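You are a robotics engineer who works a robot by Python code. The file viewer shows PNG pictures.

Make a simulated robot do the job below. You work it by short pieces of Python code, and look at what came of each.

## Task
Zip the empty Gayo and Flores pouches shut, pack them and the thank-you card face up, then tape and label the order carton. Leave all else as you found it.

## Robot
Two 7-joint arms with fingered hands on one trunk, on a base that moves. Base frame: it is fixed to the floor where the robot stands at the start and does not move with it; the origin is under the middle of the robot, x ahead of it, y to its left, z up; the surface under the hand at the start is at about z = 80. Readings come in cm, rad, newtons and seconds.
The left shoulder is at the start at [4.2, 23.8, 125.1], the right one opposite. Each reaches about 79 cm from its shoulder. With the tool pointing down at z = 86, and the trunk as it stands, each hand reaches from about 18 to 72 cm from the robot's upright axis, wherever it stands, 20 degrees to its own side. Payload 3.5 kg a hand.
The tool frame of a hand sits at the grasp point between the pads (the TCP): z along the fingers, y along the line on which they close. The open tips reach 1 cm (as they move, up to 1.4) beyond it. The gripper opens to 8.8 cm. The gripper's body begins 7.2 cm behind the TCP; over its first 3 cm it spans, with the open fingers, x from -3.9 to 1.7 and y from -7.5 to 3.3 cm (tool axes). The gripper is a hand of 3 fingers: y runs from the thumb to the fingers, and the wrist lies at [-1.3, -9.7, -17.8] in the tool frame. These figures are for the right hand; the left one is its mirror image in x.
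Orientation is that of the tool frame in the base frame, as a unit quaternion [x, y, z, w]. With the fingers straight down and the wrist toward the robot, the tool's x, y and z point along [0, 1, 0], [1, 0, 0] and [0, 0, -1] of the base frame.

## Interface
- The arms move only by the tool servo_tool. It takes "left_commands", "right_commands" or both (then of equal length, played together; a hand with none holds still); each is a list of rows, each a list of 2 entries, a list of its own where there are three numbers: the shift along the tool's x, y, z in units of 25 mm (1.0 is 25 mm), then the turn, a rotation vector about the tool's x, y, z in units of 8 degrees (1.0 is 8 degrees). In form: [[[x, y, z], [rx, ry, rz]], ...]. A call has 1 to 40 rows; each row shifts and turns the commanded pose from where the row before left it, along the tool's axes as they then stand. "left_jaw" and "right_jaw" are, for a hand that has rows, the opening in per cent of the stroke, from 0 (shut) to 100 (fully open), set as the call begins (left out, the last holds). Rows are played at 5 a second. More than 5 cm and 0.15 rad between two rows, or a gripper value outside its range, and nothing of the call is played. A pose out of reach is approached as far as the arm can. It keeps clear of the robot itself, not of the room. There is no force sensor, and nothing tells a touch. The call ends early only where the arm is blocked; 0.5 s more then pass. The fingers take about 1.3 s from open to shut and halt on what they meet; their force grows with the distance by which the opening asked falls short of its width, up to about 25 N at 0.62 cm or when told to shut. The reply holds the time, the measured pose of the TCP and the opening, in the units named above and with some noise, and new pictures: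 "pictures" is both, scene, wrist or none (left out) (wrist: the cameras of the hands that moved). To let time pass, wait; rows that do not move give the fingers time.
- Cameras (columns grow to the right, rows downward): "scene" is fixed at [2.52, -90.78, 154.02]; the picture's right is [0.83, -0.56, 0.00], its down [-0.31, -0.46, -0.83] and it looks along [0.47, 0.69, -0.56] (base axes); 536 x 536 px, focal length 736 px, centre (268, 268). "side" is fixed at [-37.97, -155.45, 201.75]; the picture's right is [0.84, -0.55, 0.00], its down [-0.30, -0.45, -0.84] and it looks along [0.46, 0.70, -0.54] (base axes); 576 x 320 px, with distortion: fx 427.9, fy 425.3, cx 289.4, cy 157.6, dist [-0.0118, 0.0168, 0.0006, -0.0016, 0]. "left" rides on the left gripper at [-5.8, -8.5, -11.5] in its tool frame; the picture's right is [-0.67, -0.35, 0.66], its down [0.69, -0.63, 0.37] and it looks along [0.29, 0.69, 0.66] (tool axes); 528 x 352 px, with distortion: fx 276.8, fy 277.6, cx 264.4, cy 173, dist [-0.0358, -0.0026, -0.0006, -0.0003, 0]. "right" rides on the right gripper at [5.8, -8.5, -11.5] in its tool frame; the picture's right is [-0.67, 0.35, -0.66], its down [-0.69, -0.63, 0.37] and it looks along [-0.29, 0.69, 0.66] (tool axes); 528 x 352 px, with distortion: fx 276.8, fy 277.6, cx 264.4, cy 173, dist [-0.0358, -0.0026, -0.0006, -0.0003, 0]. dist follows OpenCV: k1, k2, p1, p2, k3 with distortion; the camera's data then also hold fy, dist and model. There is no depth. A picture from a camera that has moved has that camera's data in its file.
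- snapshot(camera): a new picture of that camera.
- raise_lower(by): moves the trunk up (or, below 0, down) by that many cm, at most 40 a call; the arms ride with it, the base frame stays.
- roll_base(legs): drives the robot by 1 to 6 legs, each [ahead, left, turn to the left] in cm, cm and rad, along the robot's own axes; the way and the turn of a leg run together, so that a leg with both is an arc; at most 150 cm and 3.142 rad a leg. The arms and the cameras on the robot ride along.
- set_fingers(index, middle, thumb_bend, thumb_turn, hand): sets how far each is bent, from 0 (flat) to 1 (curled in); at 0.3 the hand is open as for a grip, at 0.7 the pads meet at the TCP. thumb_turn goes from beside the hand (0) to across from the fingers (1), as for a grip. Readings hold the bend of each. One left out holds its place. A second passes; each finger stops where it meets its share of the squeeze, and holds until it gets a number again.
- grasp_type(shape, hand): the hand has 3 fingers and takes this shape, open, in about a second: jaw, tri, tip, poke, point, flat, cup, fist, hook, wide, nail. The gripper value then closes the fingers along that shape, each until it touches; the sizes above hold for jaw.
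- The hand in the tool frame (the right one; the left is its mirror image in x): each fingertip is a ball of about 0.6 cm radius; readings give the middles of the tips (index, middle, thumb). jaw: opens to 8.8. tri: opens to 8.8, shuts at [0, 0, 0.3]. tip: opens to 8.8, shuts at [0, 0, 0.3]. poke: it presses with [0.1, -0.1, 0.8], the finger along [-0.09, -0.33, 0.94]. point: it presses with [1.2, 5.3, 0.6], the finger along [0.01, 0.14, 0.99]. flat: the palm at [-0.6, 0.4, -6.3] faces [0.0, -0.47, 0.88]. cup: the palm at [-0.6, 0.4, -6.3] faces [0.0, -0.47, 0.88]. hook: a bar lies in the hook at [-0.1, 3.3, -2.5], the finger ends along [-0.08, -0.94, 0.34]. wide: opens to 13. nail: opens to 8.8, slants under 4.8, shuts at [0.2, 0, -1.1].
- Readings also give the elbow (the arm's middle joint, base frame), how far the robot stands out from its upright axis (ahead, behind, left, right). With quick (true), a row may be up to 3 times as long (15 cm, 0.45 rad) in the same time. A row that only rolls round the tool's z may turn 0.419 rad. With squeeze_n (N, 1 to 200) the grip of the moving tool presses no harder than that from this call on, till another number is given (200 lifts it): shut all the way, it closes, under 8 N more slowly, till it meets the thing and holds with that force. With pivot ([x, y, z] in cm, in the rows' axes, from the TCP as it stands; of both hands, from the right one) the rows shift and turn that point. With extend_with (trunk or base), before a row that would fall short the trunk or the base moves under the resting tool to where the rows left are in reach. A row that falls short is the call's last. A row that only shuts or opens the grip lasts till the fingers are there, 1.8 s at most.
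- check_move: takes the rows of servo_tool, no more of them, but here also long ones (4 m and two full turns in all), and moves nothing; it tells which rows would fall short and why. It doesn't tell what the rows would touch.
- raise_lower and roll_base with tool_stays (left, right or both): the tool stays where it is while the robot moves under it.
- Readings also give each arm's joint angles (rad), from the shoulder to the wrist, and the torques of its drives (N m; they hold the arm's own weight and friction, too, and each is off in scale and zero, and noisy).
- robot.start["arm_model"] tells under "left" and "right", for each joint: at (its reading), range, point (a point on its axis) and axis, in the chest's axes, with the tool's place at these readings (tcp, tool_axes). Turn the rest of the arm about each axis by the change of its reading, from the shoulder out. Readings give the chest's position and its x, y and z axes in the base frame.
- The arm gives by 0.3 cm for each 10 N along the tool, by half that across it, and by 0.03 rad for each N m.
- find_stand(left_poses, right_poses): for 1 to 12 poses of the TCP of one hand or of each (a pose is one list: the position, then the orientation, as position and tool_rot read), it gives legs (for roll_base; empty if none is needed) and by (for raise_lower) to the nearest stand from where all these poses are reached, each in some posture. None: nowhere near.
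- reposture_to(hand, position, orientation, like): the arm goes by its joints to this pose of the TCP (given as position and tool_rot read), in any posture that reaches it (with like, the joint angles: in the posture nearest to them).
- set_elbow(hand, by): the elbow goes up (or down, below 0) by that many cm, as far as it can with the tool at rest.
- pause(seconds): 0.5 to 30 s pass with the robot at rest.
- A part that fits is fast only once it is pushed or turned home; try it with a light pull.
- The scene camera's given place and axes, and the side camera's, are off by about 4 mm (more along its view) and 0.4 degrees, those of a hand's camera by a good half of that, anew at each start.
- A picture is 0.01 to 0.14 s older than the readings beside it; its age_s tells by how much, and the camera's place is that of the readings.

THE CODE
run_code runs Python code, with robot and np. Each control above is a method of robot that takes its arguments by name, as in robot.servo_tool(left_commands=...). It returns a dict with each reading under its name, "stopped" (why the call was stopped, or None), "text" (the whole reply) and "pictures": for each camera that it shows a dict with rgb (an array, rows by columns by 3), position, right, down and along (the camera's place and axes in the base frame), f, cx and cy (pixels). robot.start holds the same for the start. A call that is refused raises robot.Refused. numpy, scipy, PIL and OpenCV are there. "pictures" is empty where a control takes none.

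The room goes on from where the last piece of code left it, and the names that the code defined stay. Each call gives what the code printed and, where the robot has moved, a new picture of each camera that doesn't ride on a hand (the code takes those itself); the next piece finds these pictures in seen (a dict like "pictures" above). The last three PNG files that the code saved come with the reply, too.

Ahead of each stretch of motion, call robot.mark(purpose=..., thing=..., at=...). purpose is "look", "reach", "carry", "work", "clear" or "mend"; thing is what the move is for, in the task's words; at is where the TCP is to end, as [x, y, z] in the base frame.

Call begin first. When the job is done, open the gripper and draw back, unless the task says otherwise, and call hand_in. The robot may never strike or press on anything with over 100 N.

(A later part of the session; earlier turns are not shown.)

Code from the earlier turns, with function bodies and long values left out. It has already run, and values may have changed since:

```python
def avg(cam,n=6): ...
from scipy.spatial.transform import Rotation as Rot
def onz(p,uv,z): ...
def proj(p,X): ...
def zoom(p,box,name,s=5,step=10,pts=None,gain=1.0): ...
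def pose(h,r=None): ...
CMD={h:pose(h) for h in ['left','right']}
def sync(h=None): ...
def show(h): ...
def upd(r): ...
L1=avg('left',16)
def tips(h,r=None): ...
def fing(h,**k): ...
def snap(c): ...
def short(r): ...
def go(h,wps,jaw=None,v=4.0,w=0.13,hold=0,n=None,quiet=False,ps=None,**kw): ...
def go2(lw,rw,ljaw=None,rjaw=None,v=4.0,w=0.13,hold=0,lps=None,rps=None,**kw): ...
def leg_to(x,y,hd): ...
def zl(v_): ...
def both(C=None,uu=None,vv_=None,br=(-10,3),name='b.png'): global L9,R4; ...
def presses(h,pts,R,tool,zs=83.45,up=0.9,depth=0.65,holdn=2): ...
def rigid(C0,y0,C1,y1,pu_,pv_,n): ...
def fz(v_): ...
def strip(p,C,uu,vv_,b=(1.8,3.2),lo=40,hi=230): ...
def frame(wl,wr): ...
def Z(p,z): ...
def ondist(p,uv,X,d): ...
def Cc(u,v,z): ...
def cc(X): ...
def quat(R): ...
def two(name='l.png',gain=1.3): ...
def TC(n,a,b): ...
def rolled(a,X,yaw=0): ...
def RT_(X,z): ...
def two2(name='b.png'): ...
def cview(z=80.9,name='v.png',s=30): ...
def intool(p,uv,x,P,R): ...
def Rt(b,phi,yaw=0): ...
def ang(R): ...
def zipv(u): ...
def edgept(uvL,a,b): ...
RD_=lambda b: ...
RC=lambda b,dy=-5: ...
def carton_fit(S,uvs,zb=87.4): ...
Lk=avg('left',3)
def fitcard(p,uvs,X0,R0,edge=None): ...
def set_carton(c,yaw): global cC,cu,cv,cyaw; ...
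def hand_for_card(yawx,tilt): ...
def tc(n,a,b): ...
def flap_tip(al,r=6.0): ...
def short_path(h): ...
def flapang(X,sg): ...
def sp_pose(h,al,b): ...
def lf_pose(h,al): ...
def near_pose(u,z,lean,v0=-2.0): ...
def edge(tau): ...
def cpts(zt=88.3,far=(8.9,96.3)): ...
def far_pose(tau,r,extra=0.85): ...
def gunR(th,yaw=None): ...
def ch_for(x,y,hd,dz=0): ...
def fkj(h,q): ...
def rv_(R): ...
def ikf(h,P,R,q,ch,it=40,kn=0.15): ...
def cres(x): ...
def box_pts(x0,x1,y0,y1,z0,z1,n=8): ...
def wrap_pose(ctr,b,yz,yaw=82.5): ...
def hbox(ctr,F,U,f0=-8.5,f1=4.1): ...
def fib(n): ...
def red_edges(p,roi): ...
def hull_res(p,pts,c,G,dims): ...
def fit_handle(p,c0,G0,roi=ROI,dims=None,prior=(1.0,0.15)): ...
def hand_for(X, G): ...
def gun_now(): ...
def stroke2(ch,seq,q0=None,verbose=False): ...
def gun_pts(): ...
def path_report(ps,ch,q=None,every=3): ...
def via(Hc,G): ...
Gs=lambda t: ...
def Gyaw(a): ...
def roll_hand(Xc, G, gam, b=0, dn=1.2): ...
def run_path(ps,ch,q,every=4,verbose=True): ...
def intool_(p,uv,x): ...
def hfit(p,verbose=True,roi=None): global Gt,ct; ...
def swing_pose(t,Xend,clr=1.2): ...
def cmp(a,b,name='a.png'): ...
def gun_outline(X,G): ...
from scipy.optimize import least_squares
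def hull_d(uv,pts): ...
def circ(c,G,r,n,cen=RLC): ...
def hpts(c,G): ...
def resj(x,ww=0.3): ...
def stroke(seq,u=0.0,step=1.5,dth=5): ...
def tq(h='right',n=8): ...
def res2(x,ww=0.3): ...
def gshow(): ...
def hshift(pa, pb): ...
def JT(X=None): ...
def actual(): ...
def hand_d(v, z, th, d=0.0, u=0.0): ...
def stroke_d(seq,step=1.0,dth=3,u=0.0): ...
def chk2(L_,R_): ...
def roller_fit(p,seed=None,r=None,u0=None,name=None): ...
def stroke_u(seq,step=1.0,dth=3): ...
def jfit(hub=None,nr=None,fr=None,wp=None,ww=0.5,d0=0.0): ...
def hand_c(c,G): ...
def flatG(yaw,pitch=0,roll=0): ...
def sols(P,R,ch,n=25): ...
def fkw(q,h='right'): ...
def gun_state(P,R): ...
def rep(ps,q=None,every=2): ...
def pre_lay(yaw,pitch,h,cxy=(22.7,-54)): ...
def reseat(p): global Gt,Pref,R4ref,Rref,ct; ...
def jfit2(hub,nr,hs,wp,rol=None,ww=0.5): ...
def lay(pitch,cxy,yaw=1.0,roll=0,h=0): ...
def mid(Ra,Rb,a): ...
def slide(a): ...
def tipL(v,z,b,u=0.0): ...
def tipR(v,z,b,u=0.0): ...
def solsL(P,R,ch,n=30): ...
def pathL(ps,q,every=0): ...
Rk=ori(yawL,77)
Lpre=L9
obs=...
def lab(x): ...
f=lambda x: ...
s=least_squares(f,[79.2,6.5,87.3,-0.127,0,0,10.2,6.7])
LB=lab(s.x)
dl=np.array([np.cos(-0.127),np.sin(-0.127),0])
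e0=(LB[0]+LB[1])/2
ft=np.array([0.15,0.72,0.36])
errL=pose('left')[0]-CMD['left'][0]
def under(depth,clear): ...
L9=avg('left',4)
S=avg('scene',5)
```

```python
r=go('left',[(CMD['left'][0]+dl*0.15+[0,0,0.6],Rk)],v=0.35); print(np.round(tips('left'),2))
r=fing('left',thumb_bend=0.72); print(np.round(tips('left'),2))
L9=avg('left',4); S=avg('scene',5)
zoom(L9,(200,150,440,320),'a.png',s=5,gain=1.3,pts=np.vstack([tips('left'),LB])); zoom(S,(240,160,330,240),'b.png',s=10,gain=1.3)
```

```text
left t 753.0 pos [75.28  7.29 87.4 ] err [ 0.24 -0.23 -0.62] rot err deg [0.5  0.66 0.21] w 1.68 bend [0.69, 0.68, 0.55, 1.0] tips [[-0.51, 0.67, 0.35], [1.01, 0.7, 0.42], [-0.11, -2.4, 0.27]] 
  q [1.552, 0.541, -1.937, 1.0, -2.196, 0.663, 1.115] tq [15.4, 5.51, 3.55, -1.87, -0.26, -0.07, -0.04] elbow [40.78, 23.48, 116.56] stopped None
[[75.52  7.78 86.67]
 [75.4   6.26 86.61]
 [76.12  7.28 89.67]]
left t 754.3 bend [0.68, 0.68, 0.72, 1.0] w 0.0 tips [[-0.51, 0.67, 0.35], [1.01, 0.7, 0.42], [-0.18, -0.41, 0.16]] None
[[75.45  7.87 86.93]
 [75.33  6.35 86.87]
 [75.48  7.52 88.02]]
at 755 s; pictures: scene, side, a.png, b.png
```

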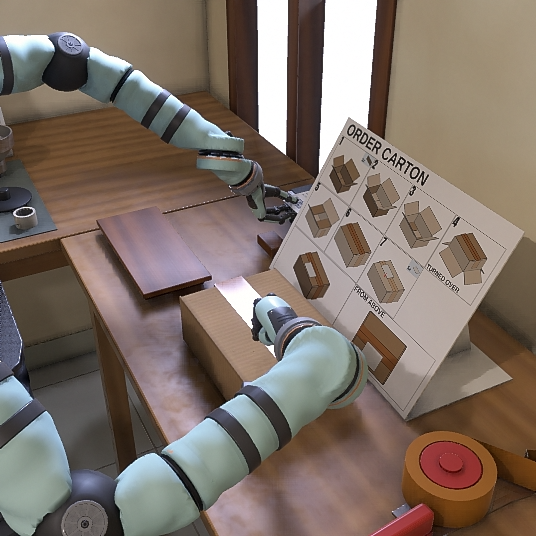

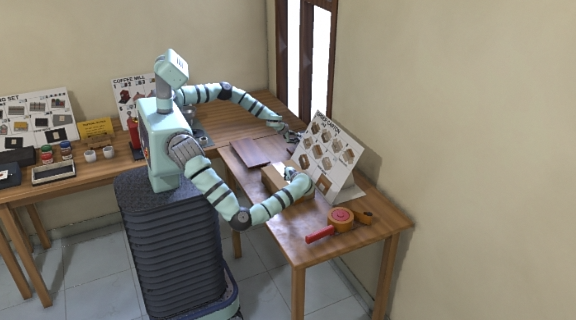

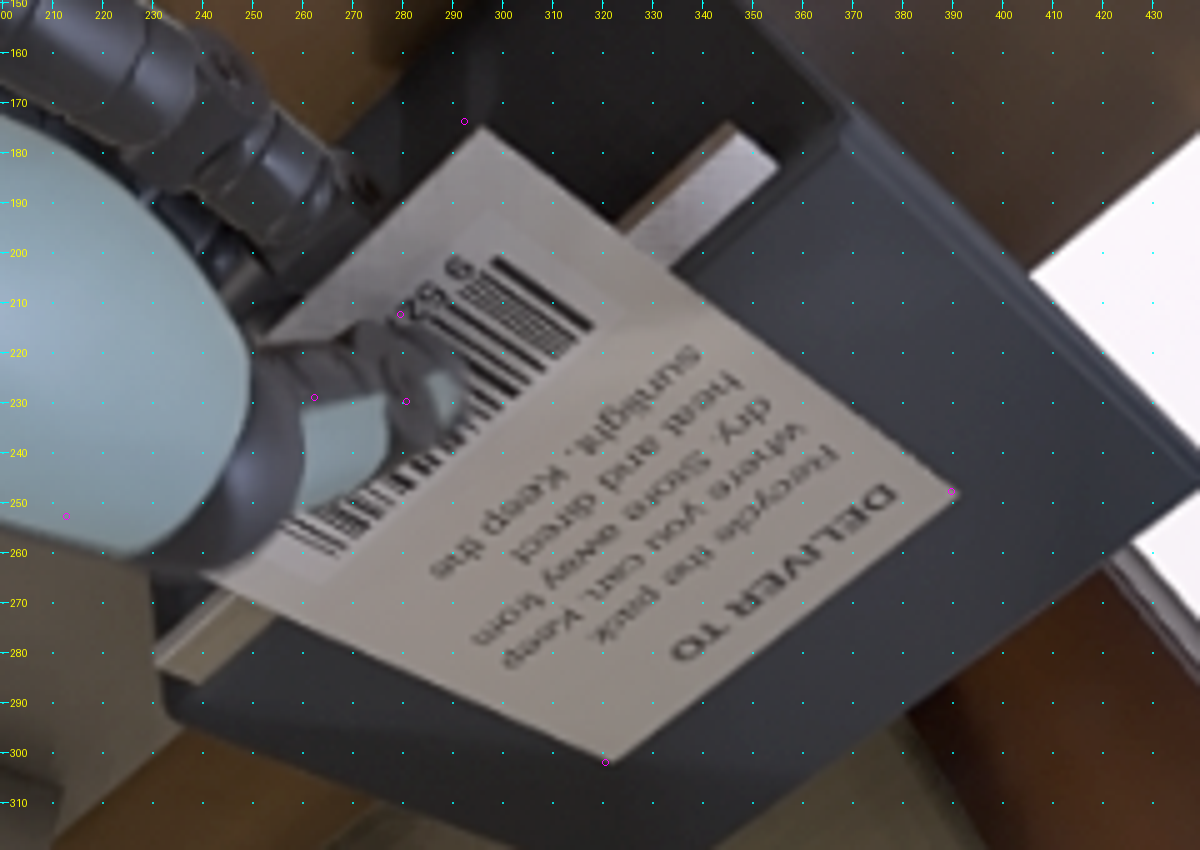

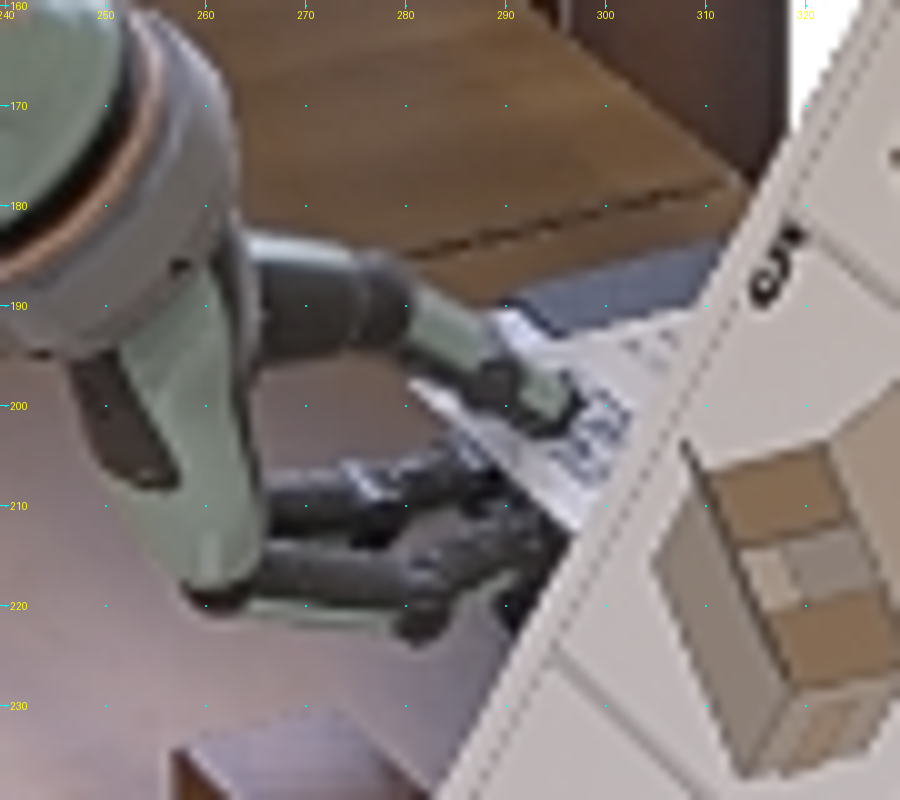

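```python
r=fing('left',thumb_bend=0.76)
P0=CMD['left'][0]
robot.mark(purpose='carry',thing='label',at=list(map(float,Cc(-4.1,3.5,92))))
r=go('left',[(P0-dl*1.0+[0,0,0.15],Rk,0.5),(P0-dl*4+[0,0,1.2],Rk,1.0),(P0-dl*7+[0,0,3.2],Rk,1.5)]); print(np.round(tips('left'),2))
L9=avg('left',4); S=avg('scene',5)
zoom(L9,(200,120,470,340),'a.png',s=4,gain=1.3,pts=np.vstack([tips('left')])); zoom(S,(220,140,330,240),'b.png',s=9,gain=1.3)
```

```text
left t 758.0 bend [0.68, 0.68, 0.68, 1.0] w 0.0 tips [[-0.51, 0.67, 0.35], [1.05, 0.74, 0.4], [0.03, -0.31, 0.04]] None
left t 760.5 pos [68.43  8.12 90.72] err [ 0.33 -0.29 -0.5 ] rot err deg [0.61 0.54 0.19] w 0.0 bend [0.67, 0.69, 0.75, 1.0] tips [[-0.56, 0.73, 0.44], [0.81, 0.65, 0.21], [-0.22, 0.35, -0.25]] 
  q [1.674, 0.744, -1.983, 1.501, -2.515, 0.846, 1.435] tq [13.8, 4.25, 4.35, -1.49, -0.26, -0.08, -0.03] elbow [40.41, 28.1, 121.92] stopped None
[[68.75  8.65 89.91]
 [68.38  7.32 90.03]
 [68.13  8.38 90.44]]
at 761 s; pictures: scene, side, a.png, b.png
```

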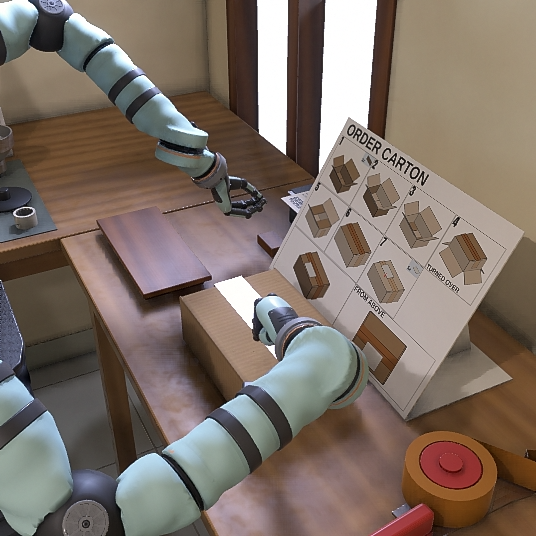

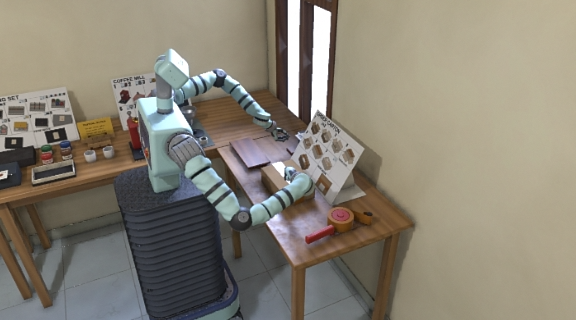

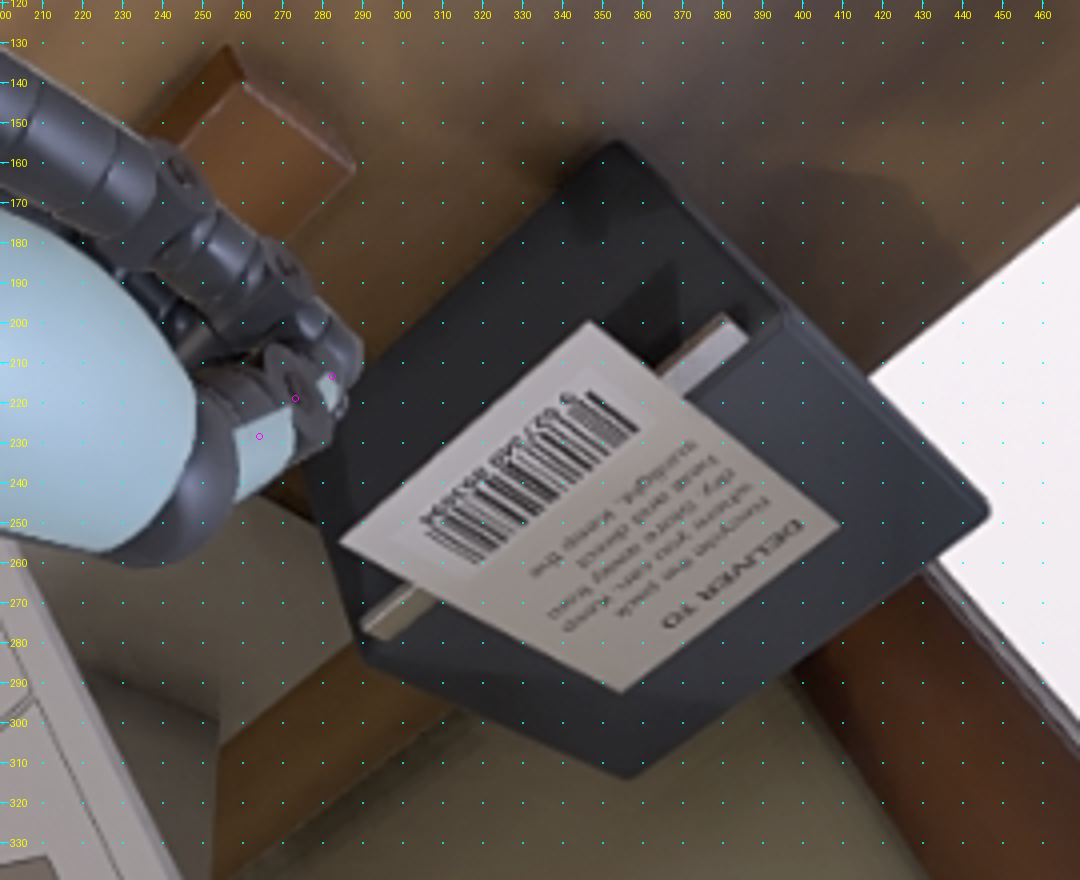

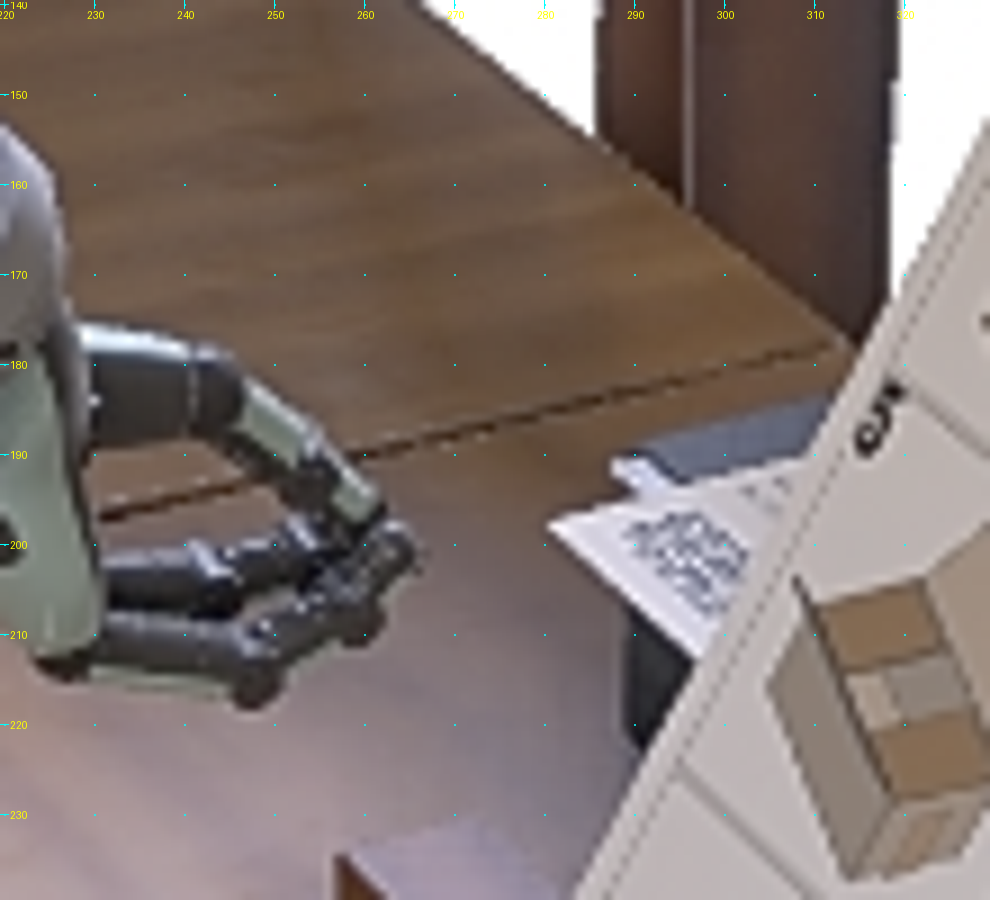

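```python
sync()
Q=np.array([onz(L9,px,87.45) for px in ((347,199.3),(284,254.5),(409.5,250.5),(355,292.5))]); print(np.round(Q,2),np.round(Q-LB,2).tolist())
e0=(LB[0]+LB[1])/2+dl*0.1
def jawat(depth,dz=0): return (e0+dl*depth+[0,0,dz]-Rk@np.array([0.1,0,0.3]),Rk)
robot.mark(purpose='mend',thing='label',at=list(map(float,jawat(1.7)[0])))
r=go('left',[jawat(-4.5,1.6),jawat(-3.0,0.3),jawat(-2.2,0)],v=1.0,jaw=48); print(np.round(tips('left'),2))
```

```text
[[74.08 10.5  87.45]
 [73.21  4.11 87.45]
 [83.86  9.21 87.45]
 [83.12  2.79 87.45]] [[-0.09, 0.05, 0.02], [-0.13, 0.11, -0.01], [-0.14, 0.02, -0.05], [-0.06, 0.05, -0.08]]
left t 763.0 pos [71.26  7.76 87.64] err [-0.13  0.13  0.13] rot err deg [ 0.26  0.16 -0.17] w 3.94 bend [0.51, 0.51, 0.51, 1.0] tips [[-0.44, 2.73, 0.32], [0.88, 2.7, 0.43], [-0.07, -2.79, 0.23]] 
  q [1.58, 0.651, -1.955, 1.281, -2.464, 0.745, 1.372] tq [14.34, 5.81, 3.99, -1.68, -0.34, -0.04, -0.01] elbow [40.88, 26.39, 118.09] stopped None
[[71.01  8.25 84.91]
 [70.95  6.92 84.91]
 [72.12  7.71 90.3 ]]
at 763 s; pictures: scene, side
```

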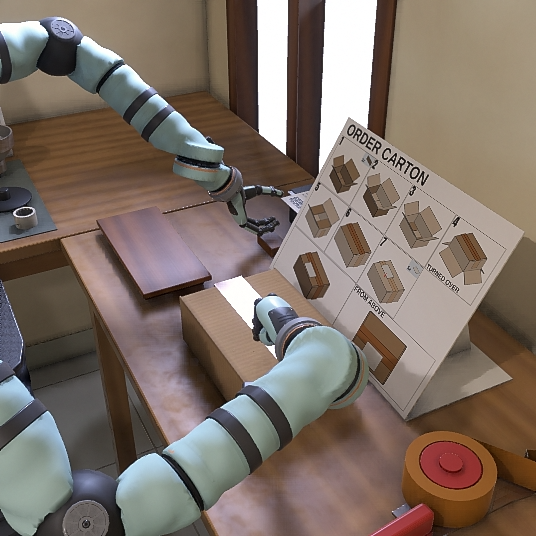

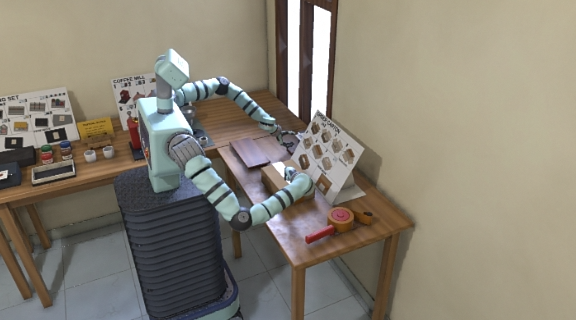

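```python
import inspect
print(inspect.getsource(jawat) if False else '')
show('left'); show('right')
pl=snap('left'); ps_=snap('scene')
from PIL import Image
Image.fromarray(pl['rgb']).resize((1056,704),Image.LANCZOS).save('l.png')
Image.fromarray(ps_['rgb']).resize((1072,1072),Image.LANCZOS).save('s.png')
print(tips('left'))
print(e0,dl,LB)
print(jawat(-2.2), jawat(0), jawat(1.7))
```

```text
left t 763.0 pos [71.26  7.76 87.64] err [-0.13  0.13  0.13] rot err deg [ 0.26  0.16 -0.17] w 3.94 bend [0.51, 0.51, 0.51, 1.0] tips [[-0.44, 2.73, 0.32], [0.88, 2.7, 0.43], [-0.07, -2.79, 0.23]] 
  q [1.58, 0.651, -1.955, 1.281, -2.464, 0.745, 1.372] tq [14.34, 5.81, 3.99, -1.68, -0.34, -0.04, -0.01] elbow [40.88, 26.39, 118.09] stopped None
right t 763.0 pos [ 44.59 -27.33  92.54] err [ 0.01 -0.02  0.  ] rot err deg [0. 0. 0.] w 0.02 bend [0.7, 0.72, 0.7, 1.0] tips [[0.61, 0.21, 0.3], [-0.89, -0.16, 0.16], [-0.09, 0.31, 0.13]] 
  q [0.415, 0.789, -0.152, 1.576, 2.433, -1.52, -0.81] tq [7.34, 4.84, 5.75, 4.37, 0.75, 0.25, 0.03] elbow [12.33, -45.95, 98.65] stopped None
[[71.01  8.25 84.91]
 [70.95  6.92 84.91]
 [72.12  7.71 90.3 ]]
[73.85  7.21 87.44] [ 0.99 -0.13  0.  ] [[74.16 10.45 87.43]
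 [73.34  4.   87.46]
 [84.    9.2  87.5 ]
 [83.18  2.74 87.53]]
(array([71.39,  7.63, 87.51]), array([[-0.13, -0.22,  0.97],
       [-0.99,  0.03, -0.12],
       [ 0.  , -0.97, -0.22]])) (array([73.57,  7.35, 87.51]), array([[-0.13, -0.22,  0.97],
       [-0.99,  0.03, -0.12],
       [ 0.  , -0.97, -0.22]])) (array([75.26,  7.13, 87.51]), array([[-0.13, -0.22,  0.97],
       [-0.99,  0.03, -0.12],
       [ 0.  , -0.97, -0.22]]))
at 765 s; pictures: l.png, s.png
```

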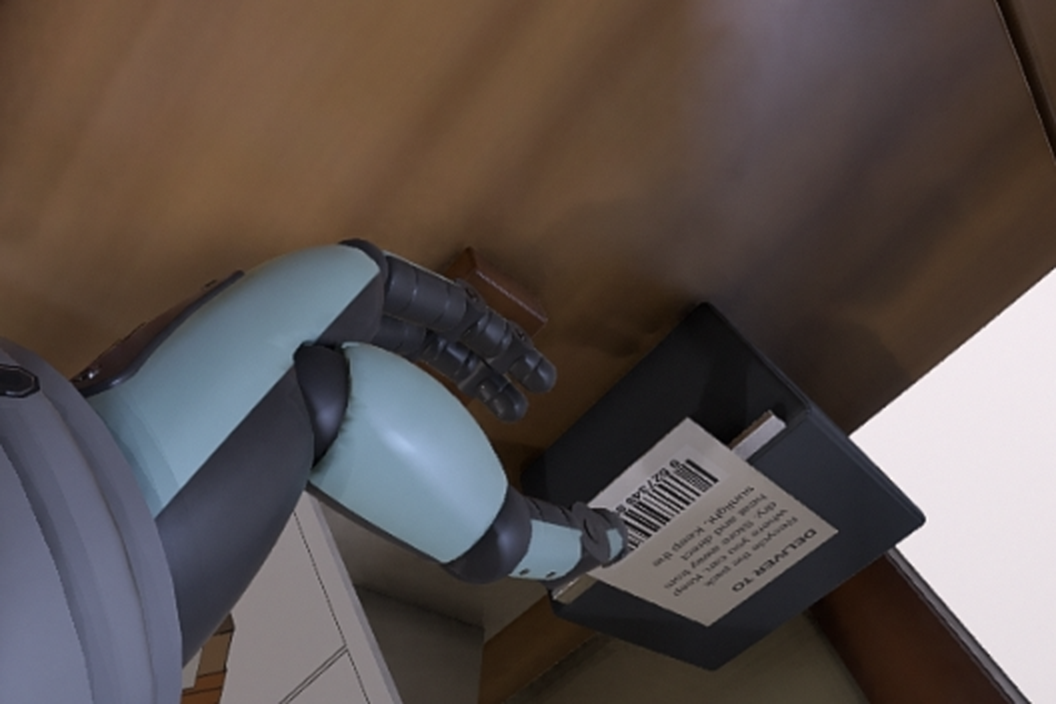

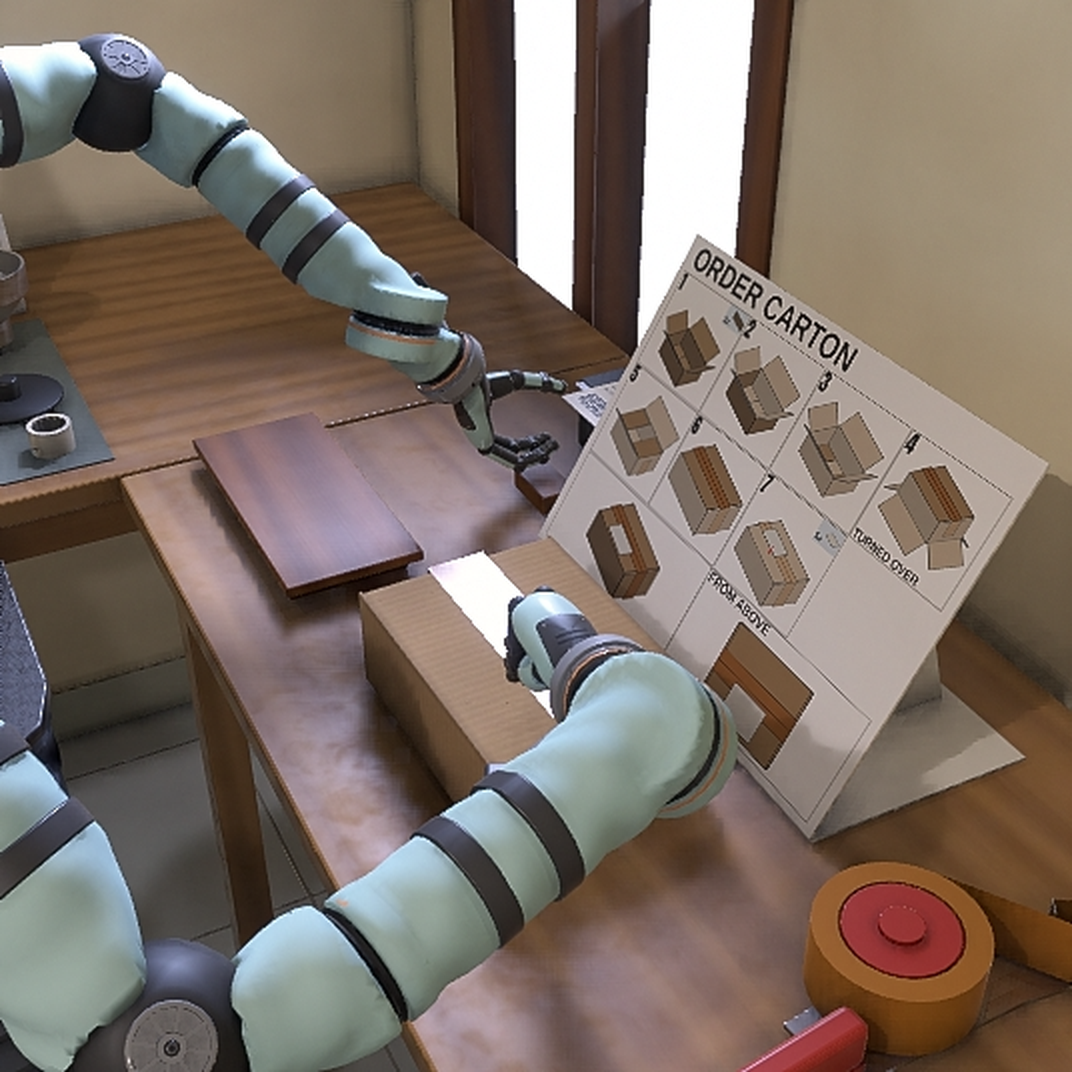

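```python
pa=avg('scene',6)
im=Image.fromarray(np.clip(pa['rgb'],0,255).astype(np.uint8))
im.crop((280,230,450,400)).resize((1020,1020),Image.BICUBIC).save('a.png')
im.crop((230,160,330,260)).resize((1000,1000),Image.BICUBIC).save('b.png')
pl=avg('left',4)
Image.fromarray(np.clip(pl['rgb'],0,255).astype(np.uint8)).crop((220,120,480,352)).resize((1040,928),Image.BICUBIC).save('c.png')
```

```text
at 769 s; pictures: a.png, b.png, c.png
```

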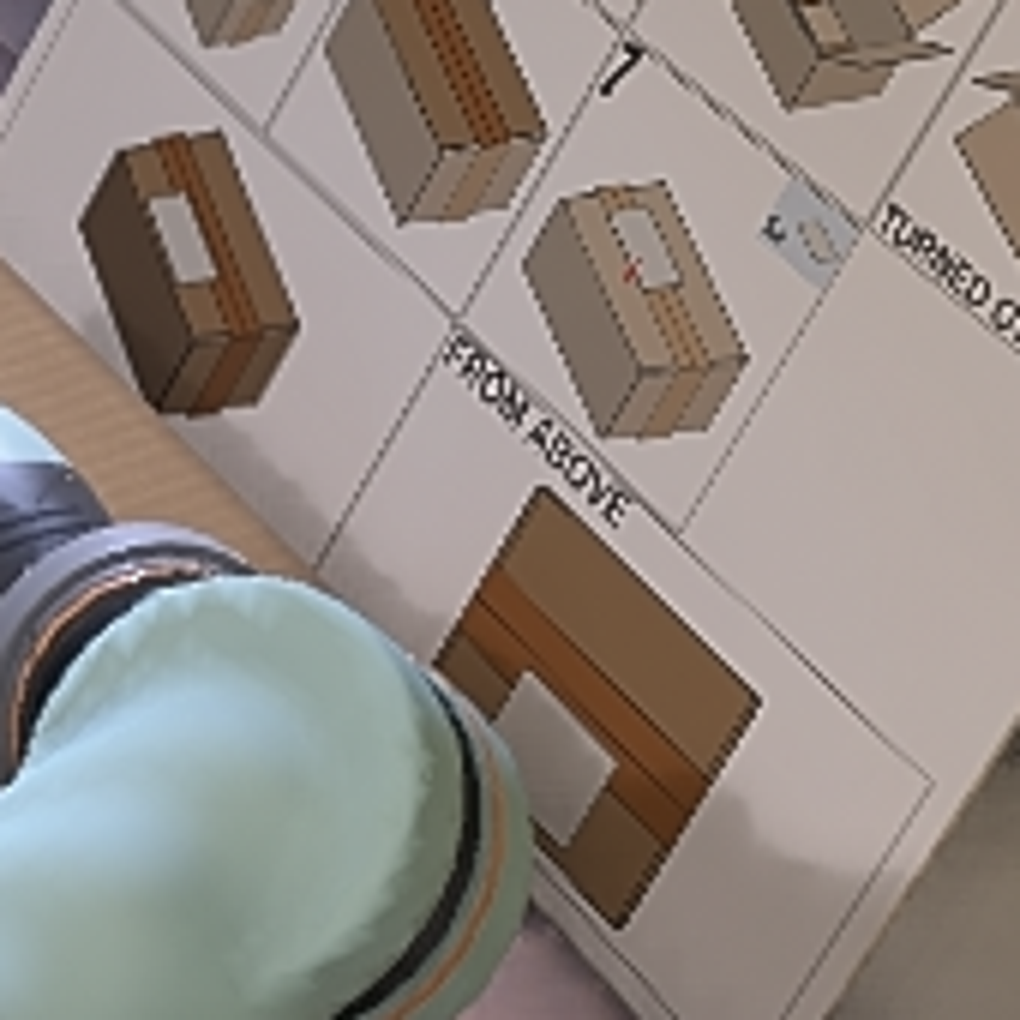

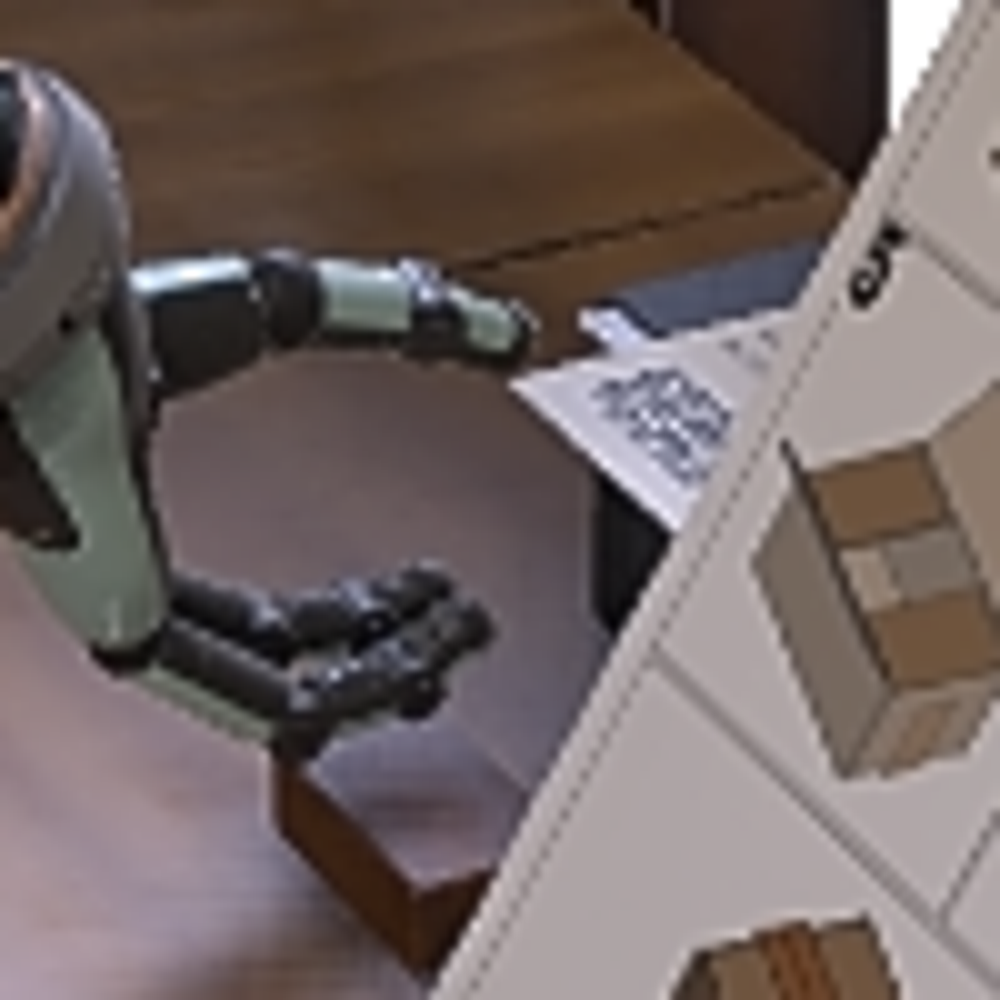

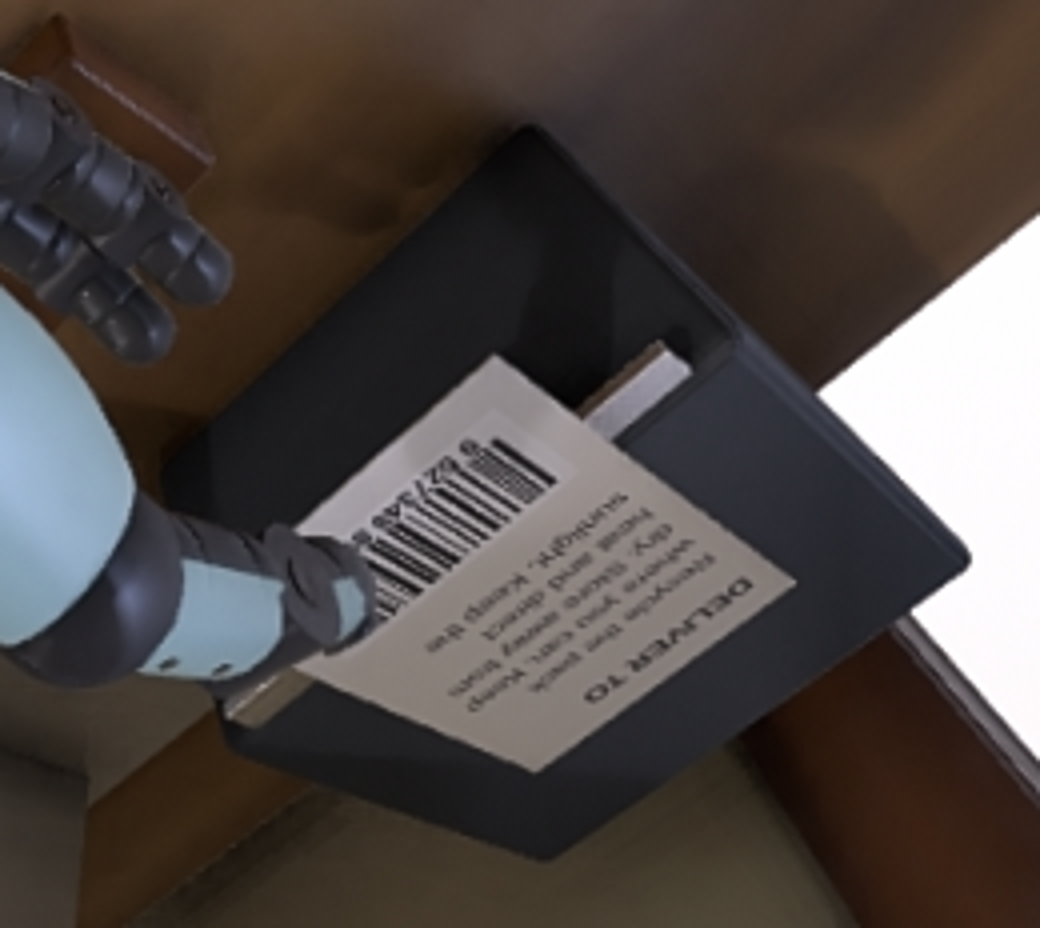

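```python
P,R=jawat(1.75)
robot.mark(purpose='reach',thing='shipping label on the printer',at=[round(float(x),1) for x in P])
r=go('left',[jawat(1.75)],jaw=25,v=1.0)
show('left'); print(tips('left'))
pl=snap('left')
Image.fromarray(pl['rgb']).crop((220,120,480,352)).resize((1040,928),Image.BICUBIC).save('c.png')
p=snap('scene')
Image.fromarray(p['rgb']).crop((230,160,330,260)).resize((1000,1000),Image.BICUBIC).save('b.png')
```

```text
left t 770.3 pos [75.26  7.04 87.56] err [-0.05 -0.09  0.05] rot err deg [ 0.06  0.01 -0.33] w 2.05 bend [0.63, 0.61, 0.62, 1.0] tips [[-0.48, 1.4, 0.27], [0.94, 1.63, 0.34], [-0.01, -1.31, 0.24]] 
  q [1.555, 0.546, -1.95, 1.016, -2.227, 0.642, 1.164] tq [16.12, 5.81, 3.25, -1.7, -0.29, -0.06, 0.02] elbow [41.01, 23.51, 116.5] stopped None
left t 770.3 pos [75.26  7.04 87.56] err [-0.05 -0.09  0.05] rot err deg [ 0.06  0.01 -0.33] w 2.05 bend [0.63, 0.61, 0.62, 1.0] tips [[-0.48, 1.4, 0.27], [0.94, 1.63, 0.34], [-0.01, -1.31, 0.24]] 
  q [1.555, 0.546, -1.95, 1.016, -2.227, 0.642, 1.164] tq [16.12, 5.81, 3.25, -1.7, -0.29, -0.06, 0.02] elbow [41.01, 23.51, 116.5] stopped None
[[75.27  7.52 86.14]
 [75.1   6.11 85.89]
 [75.79  6.98 88.78]]
at 771 s; pictures: scene, side, c.png, b.png
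```

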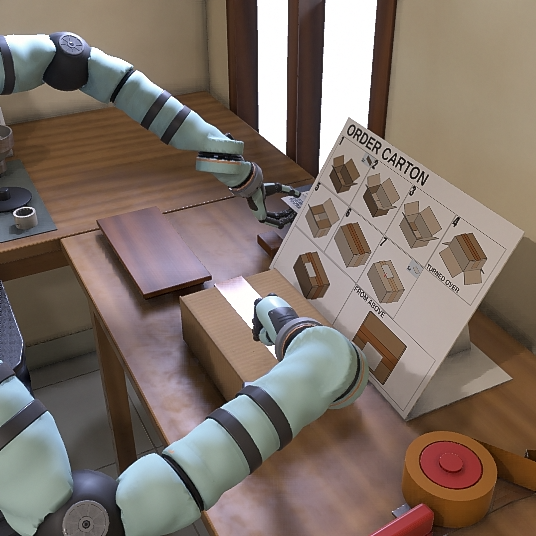

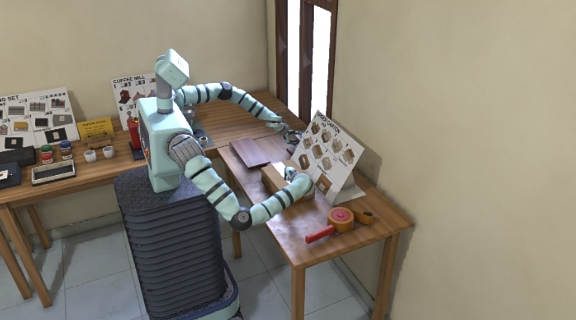

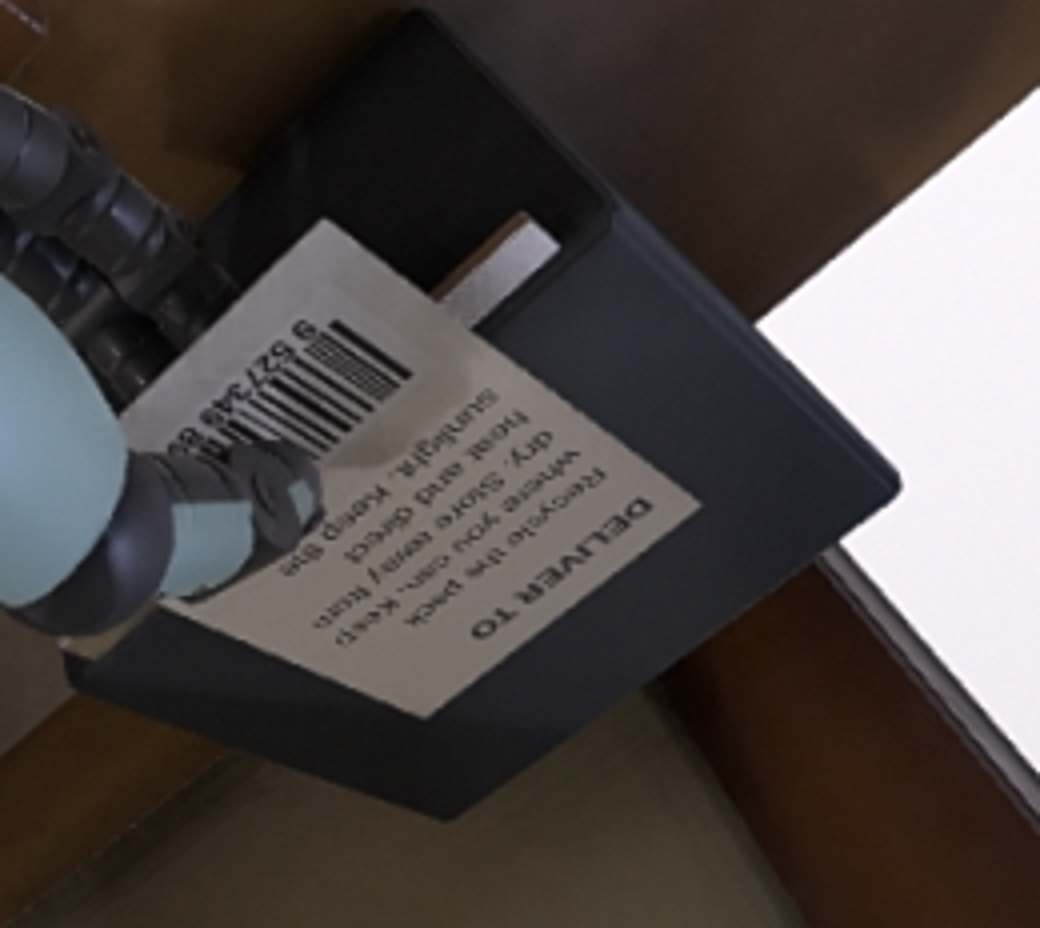

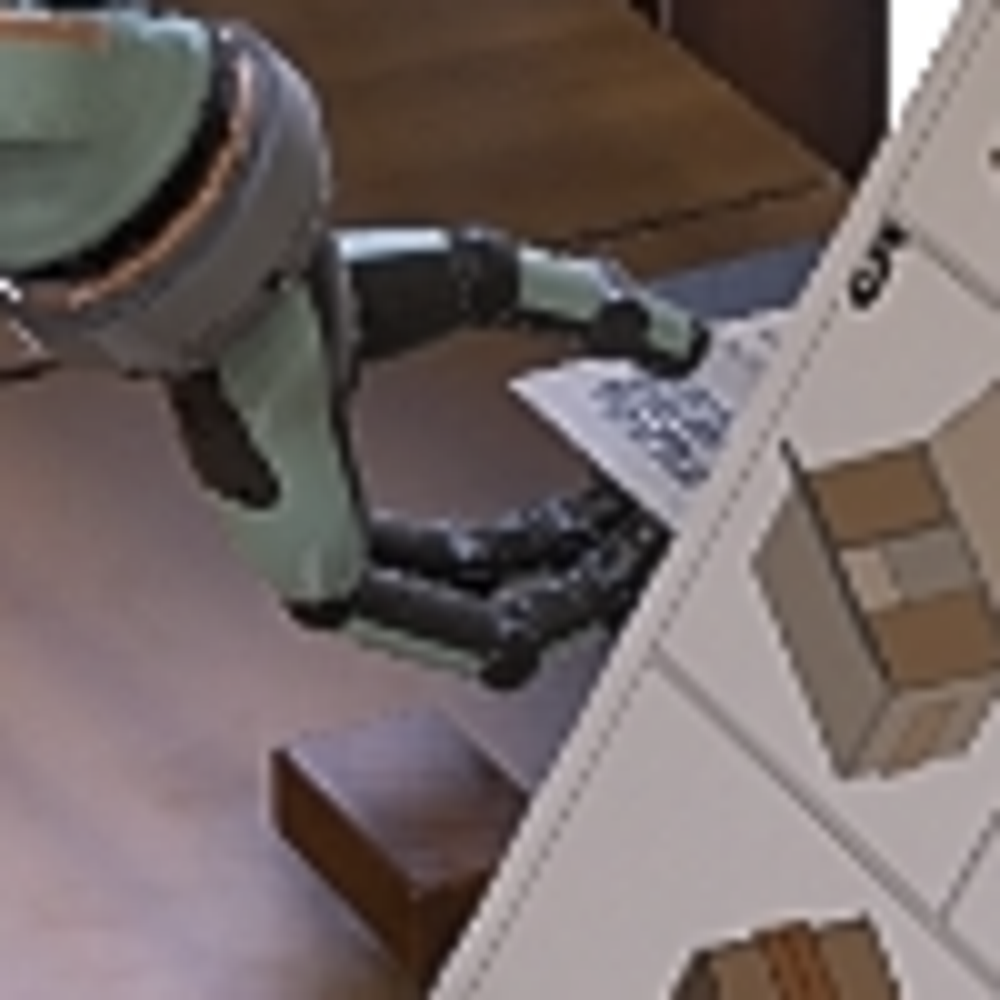

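```python
r=robot.servo_tool(left_commands=[[[0,0,0],[0,0,0]]]*3,left_jaw=0,squeeze_n=200); upd(r)
show('left'); print(tips('left'))
pl=snap('left')
Image.fromarray(pl['rgb']).crop((220,120,480,352)).resize((1040,928),Image.BICUBIC).save('c.png')
p=snap('scene')
Image.fromarray(p['rgb']).crop((230,160,330,260)).resize((1000,1000),Image.BICUBIC).save('b.png')
```

```text
left t 774.9 pos [75.19  7.19 87.58] err [-0.12  0.06  0.07] rot err deg [ 0.05 -0.23 -0.21] w 0.0 bend [0.71, 0.71, 0.7, 1.0] tips [[-0.45, 0.37, 0.36], [0.84, 0.5, 0.28], [-0.16, -0.3, 0.22]] 
  q [1.553, 0.545, -1.948, 1.011, -2.225, 0.639, 1.162] tq [13.14, 5.03, 2.85, -1.36, 0.08, 0.15, 0.01] elbow [41.03, 23.55, 116.38] stopped None
[[75.52  7.6  87.14]
 [75.24  6.34 87.03]
 [75.49  7.31 87.82]]
at 775 s; pictures: scene, side, c.png, b.png
```

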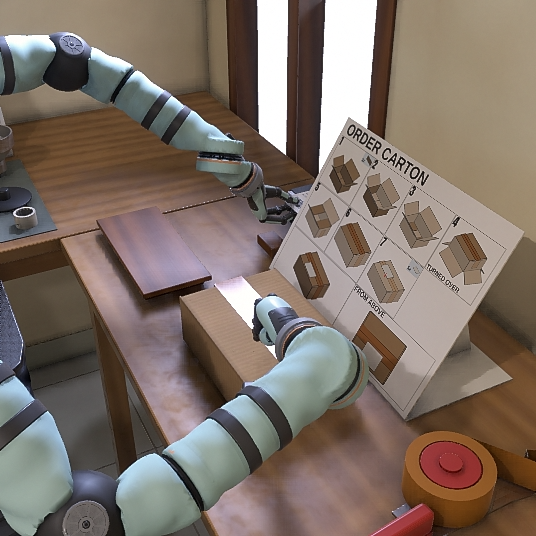

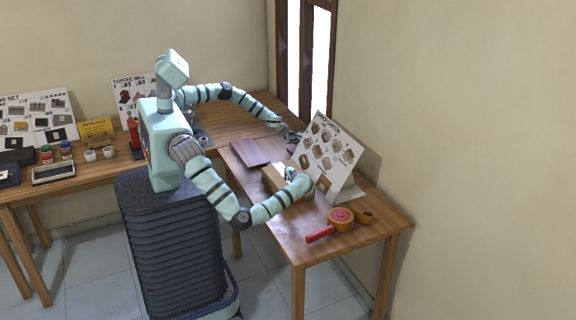

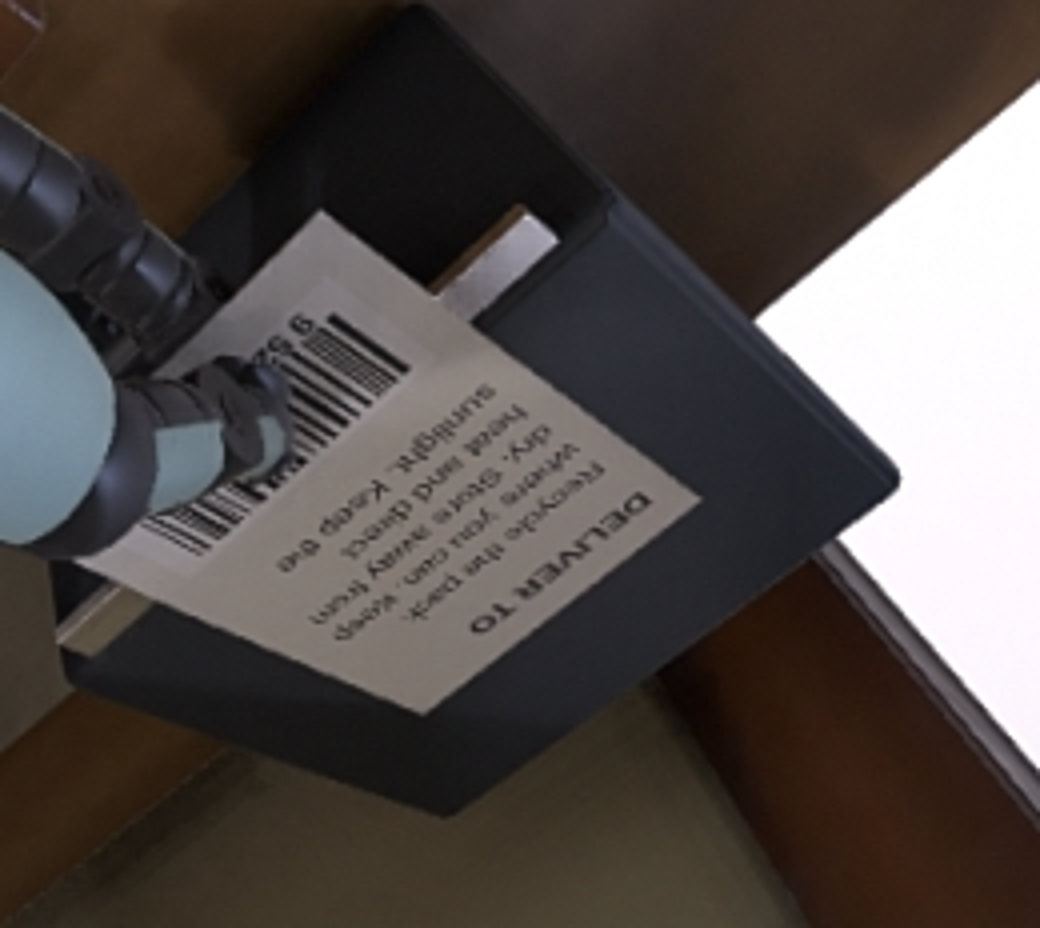

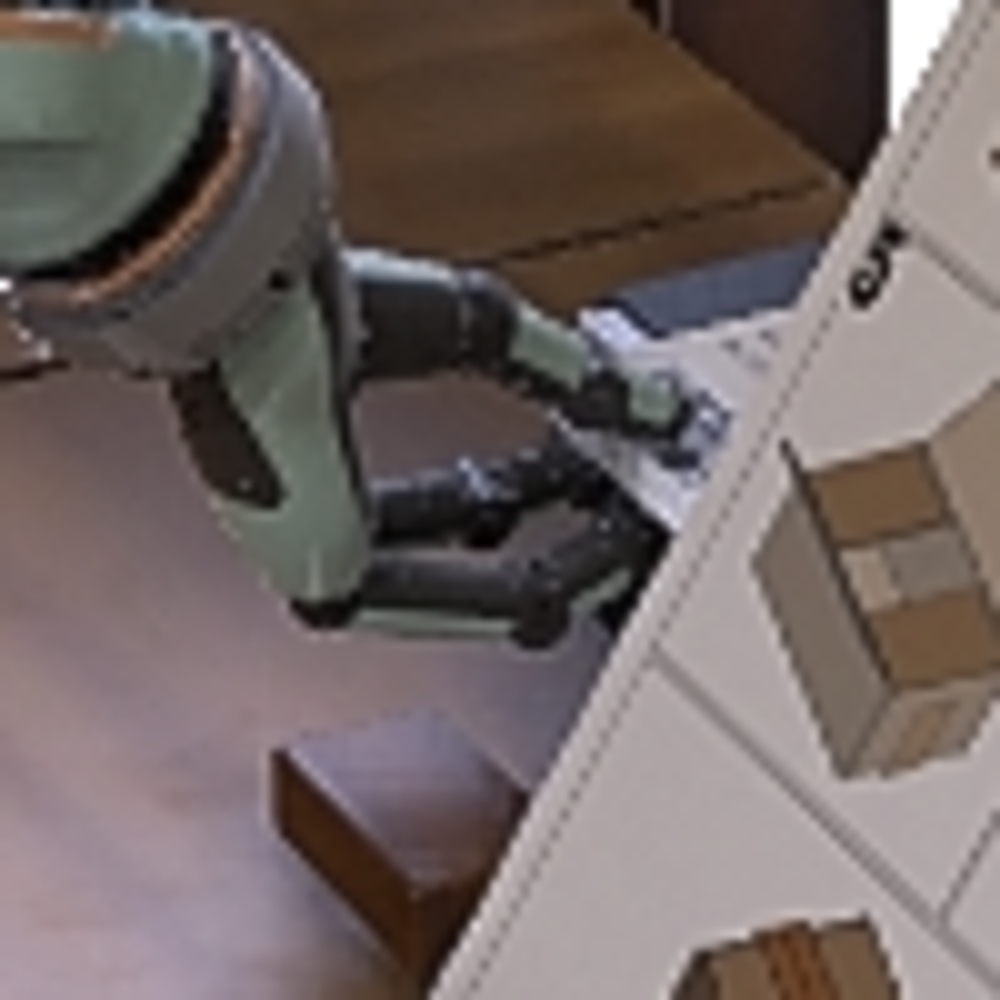

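```python
P0,R0=CMD['left']
print(P0)
robot.mark(purpose='work',thing='peel the shipping label off the printer',at=[71.0,7.6,92.0])
r=go('left',[(P0+np.array([0,0,0.8])-0.15*dl,R0)],v=0.3)
show('left'); print(tips('left'))
pl=snap('left')
Image.fromarray(pl['rgb']).crop((220,120,480,352)).resize((1040,928),Image.BICUBIC).save('c.png')
p=snap('scene')
Image.fromarray(p['rgb']).crop((230,160,330,260)).resize((1000,1000),Image.BICUBIC).save('b.png')
```

```text
[75.31  7.13 87.51]
left t 776.6 pos [75.07  7.31 88.41] err [-0.09  0.16  0.1 ] rot err deg [-0.01 -0.17 -0.26] w 0.0 bend [0.71, 0.71, 0.7, 1.0] tips [[-0.48, 0.26, 0.32], [1.15, 0.39, 0.33], [0.0, -0.36, 0.26]] 
  q [1.573, 0.565, -1.95, 1.047, -2.232, 0.654, 1.169] tq [15.41, 5.54, 3.87, -1.87, -0.24, -0.08, -0.04] elbow [41.02, 23.65, 117.19] stopped None
left t 776.6 pos [75.07  7.31 88.41] err [-0.09  0.16  0.1 ] rot err deg [-0.01 -0.17 -0.26] w 0.0 bend [0.71, 0.71, 0.7, 1.0] tips [[-0.48, 0.26, 0.32], [1.15, 0.39, 0.33], [0.0, -0.36, 0.26]] 
  q [1.573, 0.565, -1.95, 1.047, -2.232, 0.654, 1.169] tq [15.41, 5.54, 3.87, -1.87, -0.24, -0.08, -0.04] elbow [41.02, 23.65, 117.19] stopped None
[[75.39  7.75 88.09]
 [75.15  6.14 87.96]
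 [75.4   7.27 88.7 ]]
at 777 s; pictures: scene, side, c.png, b.png
```

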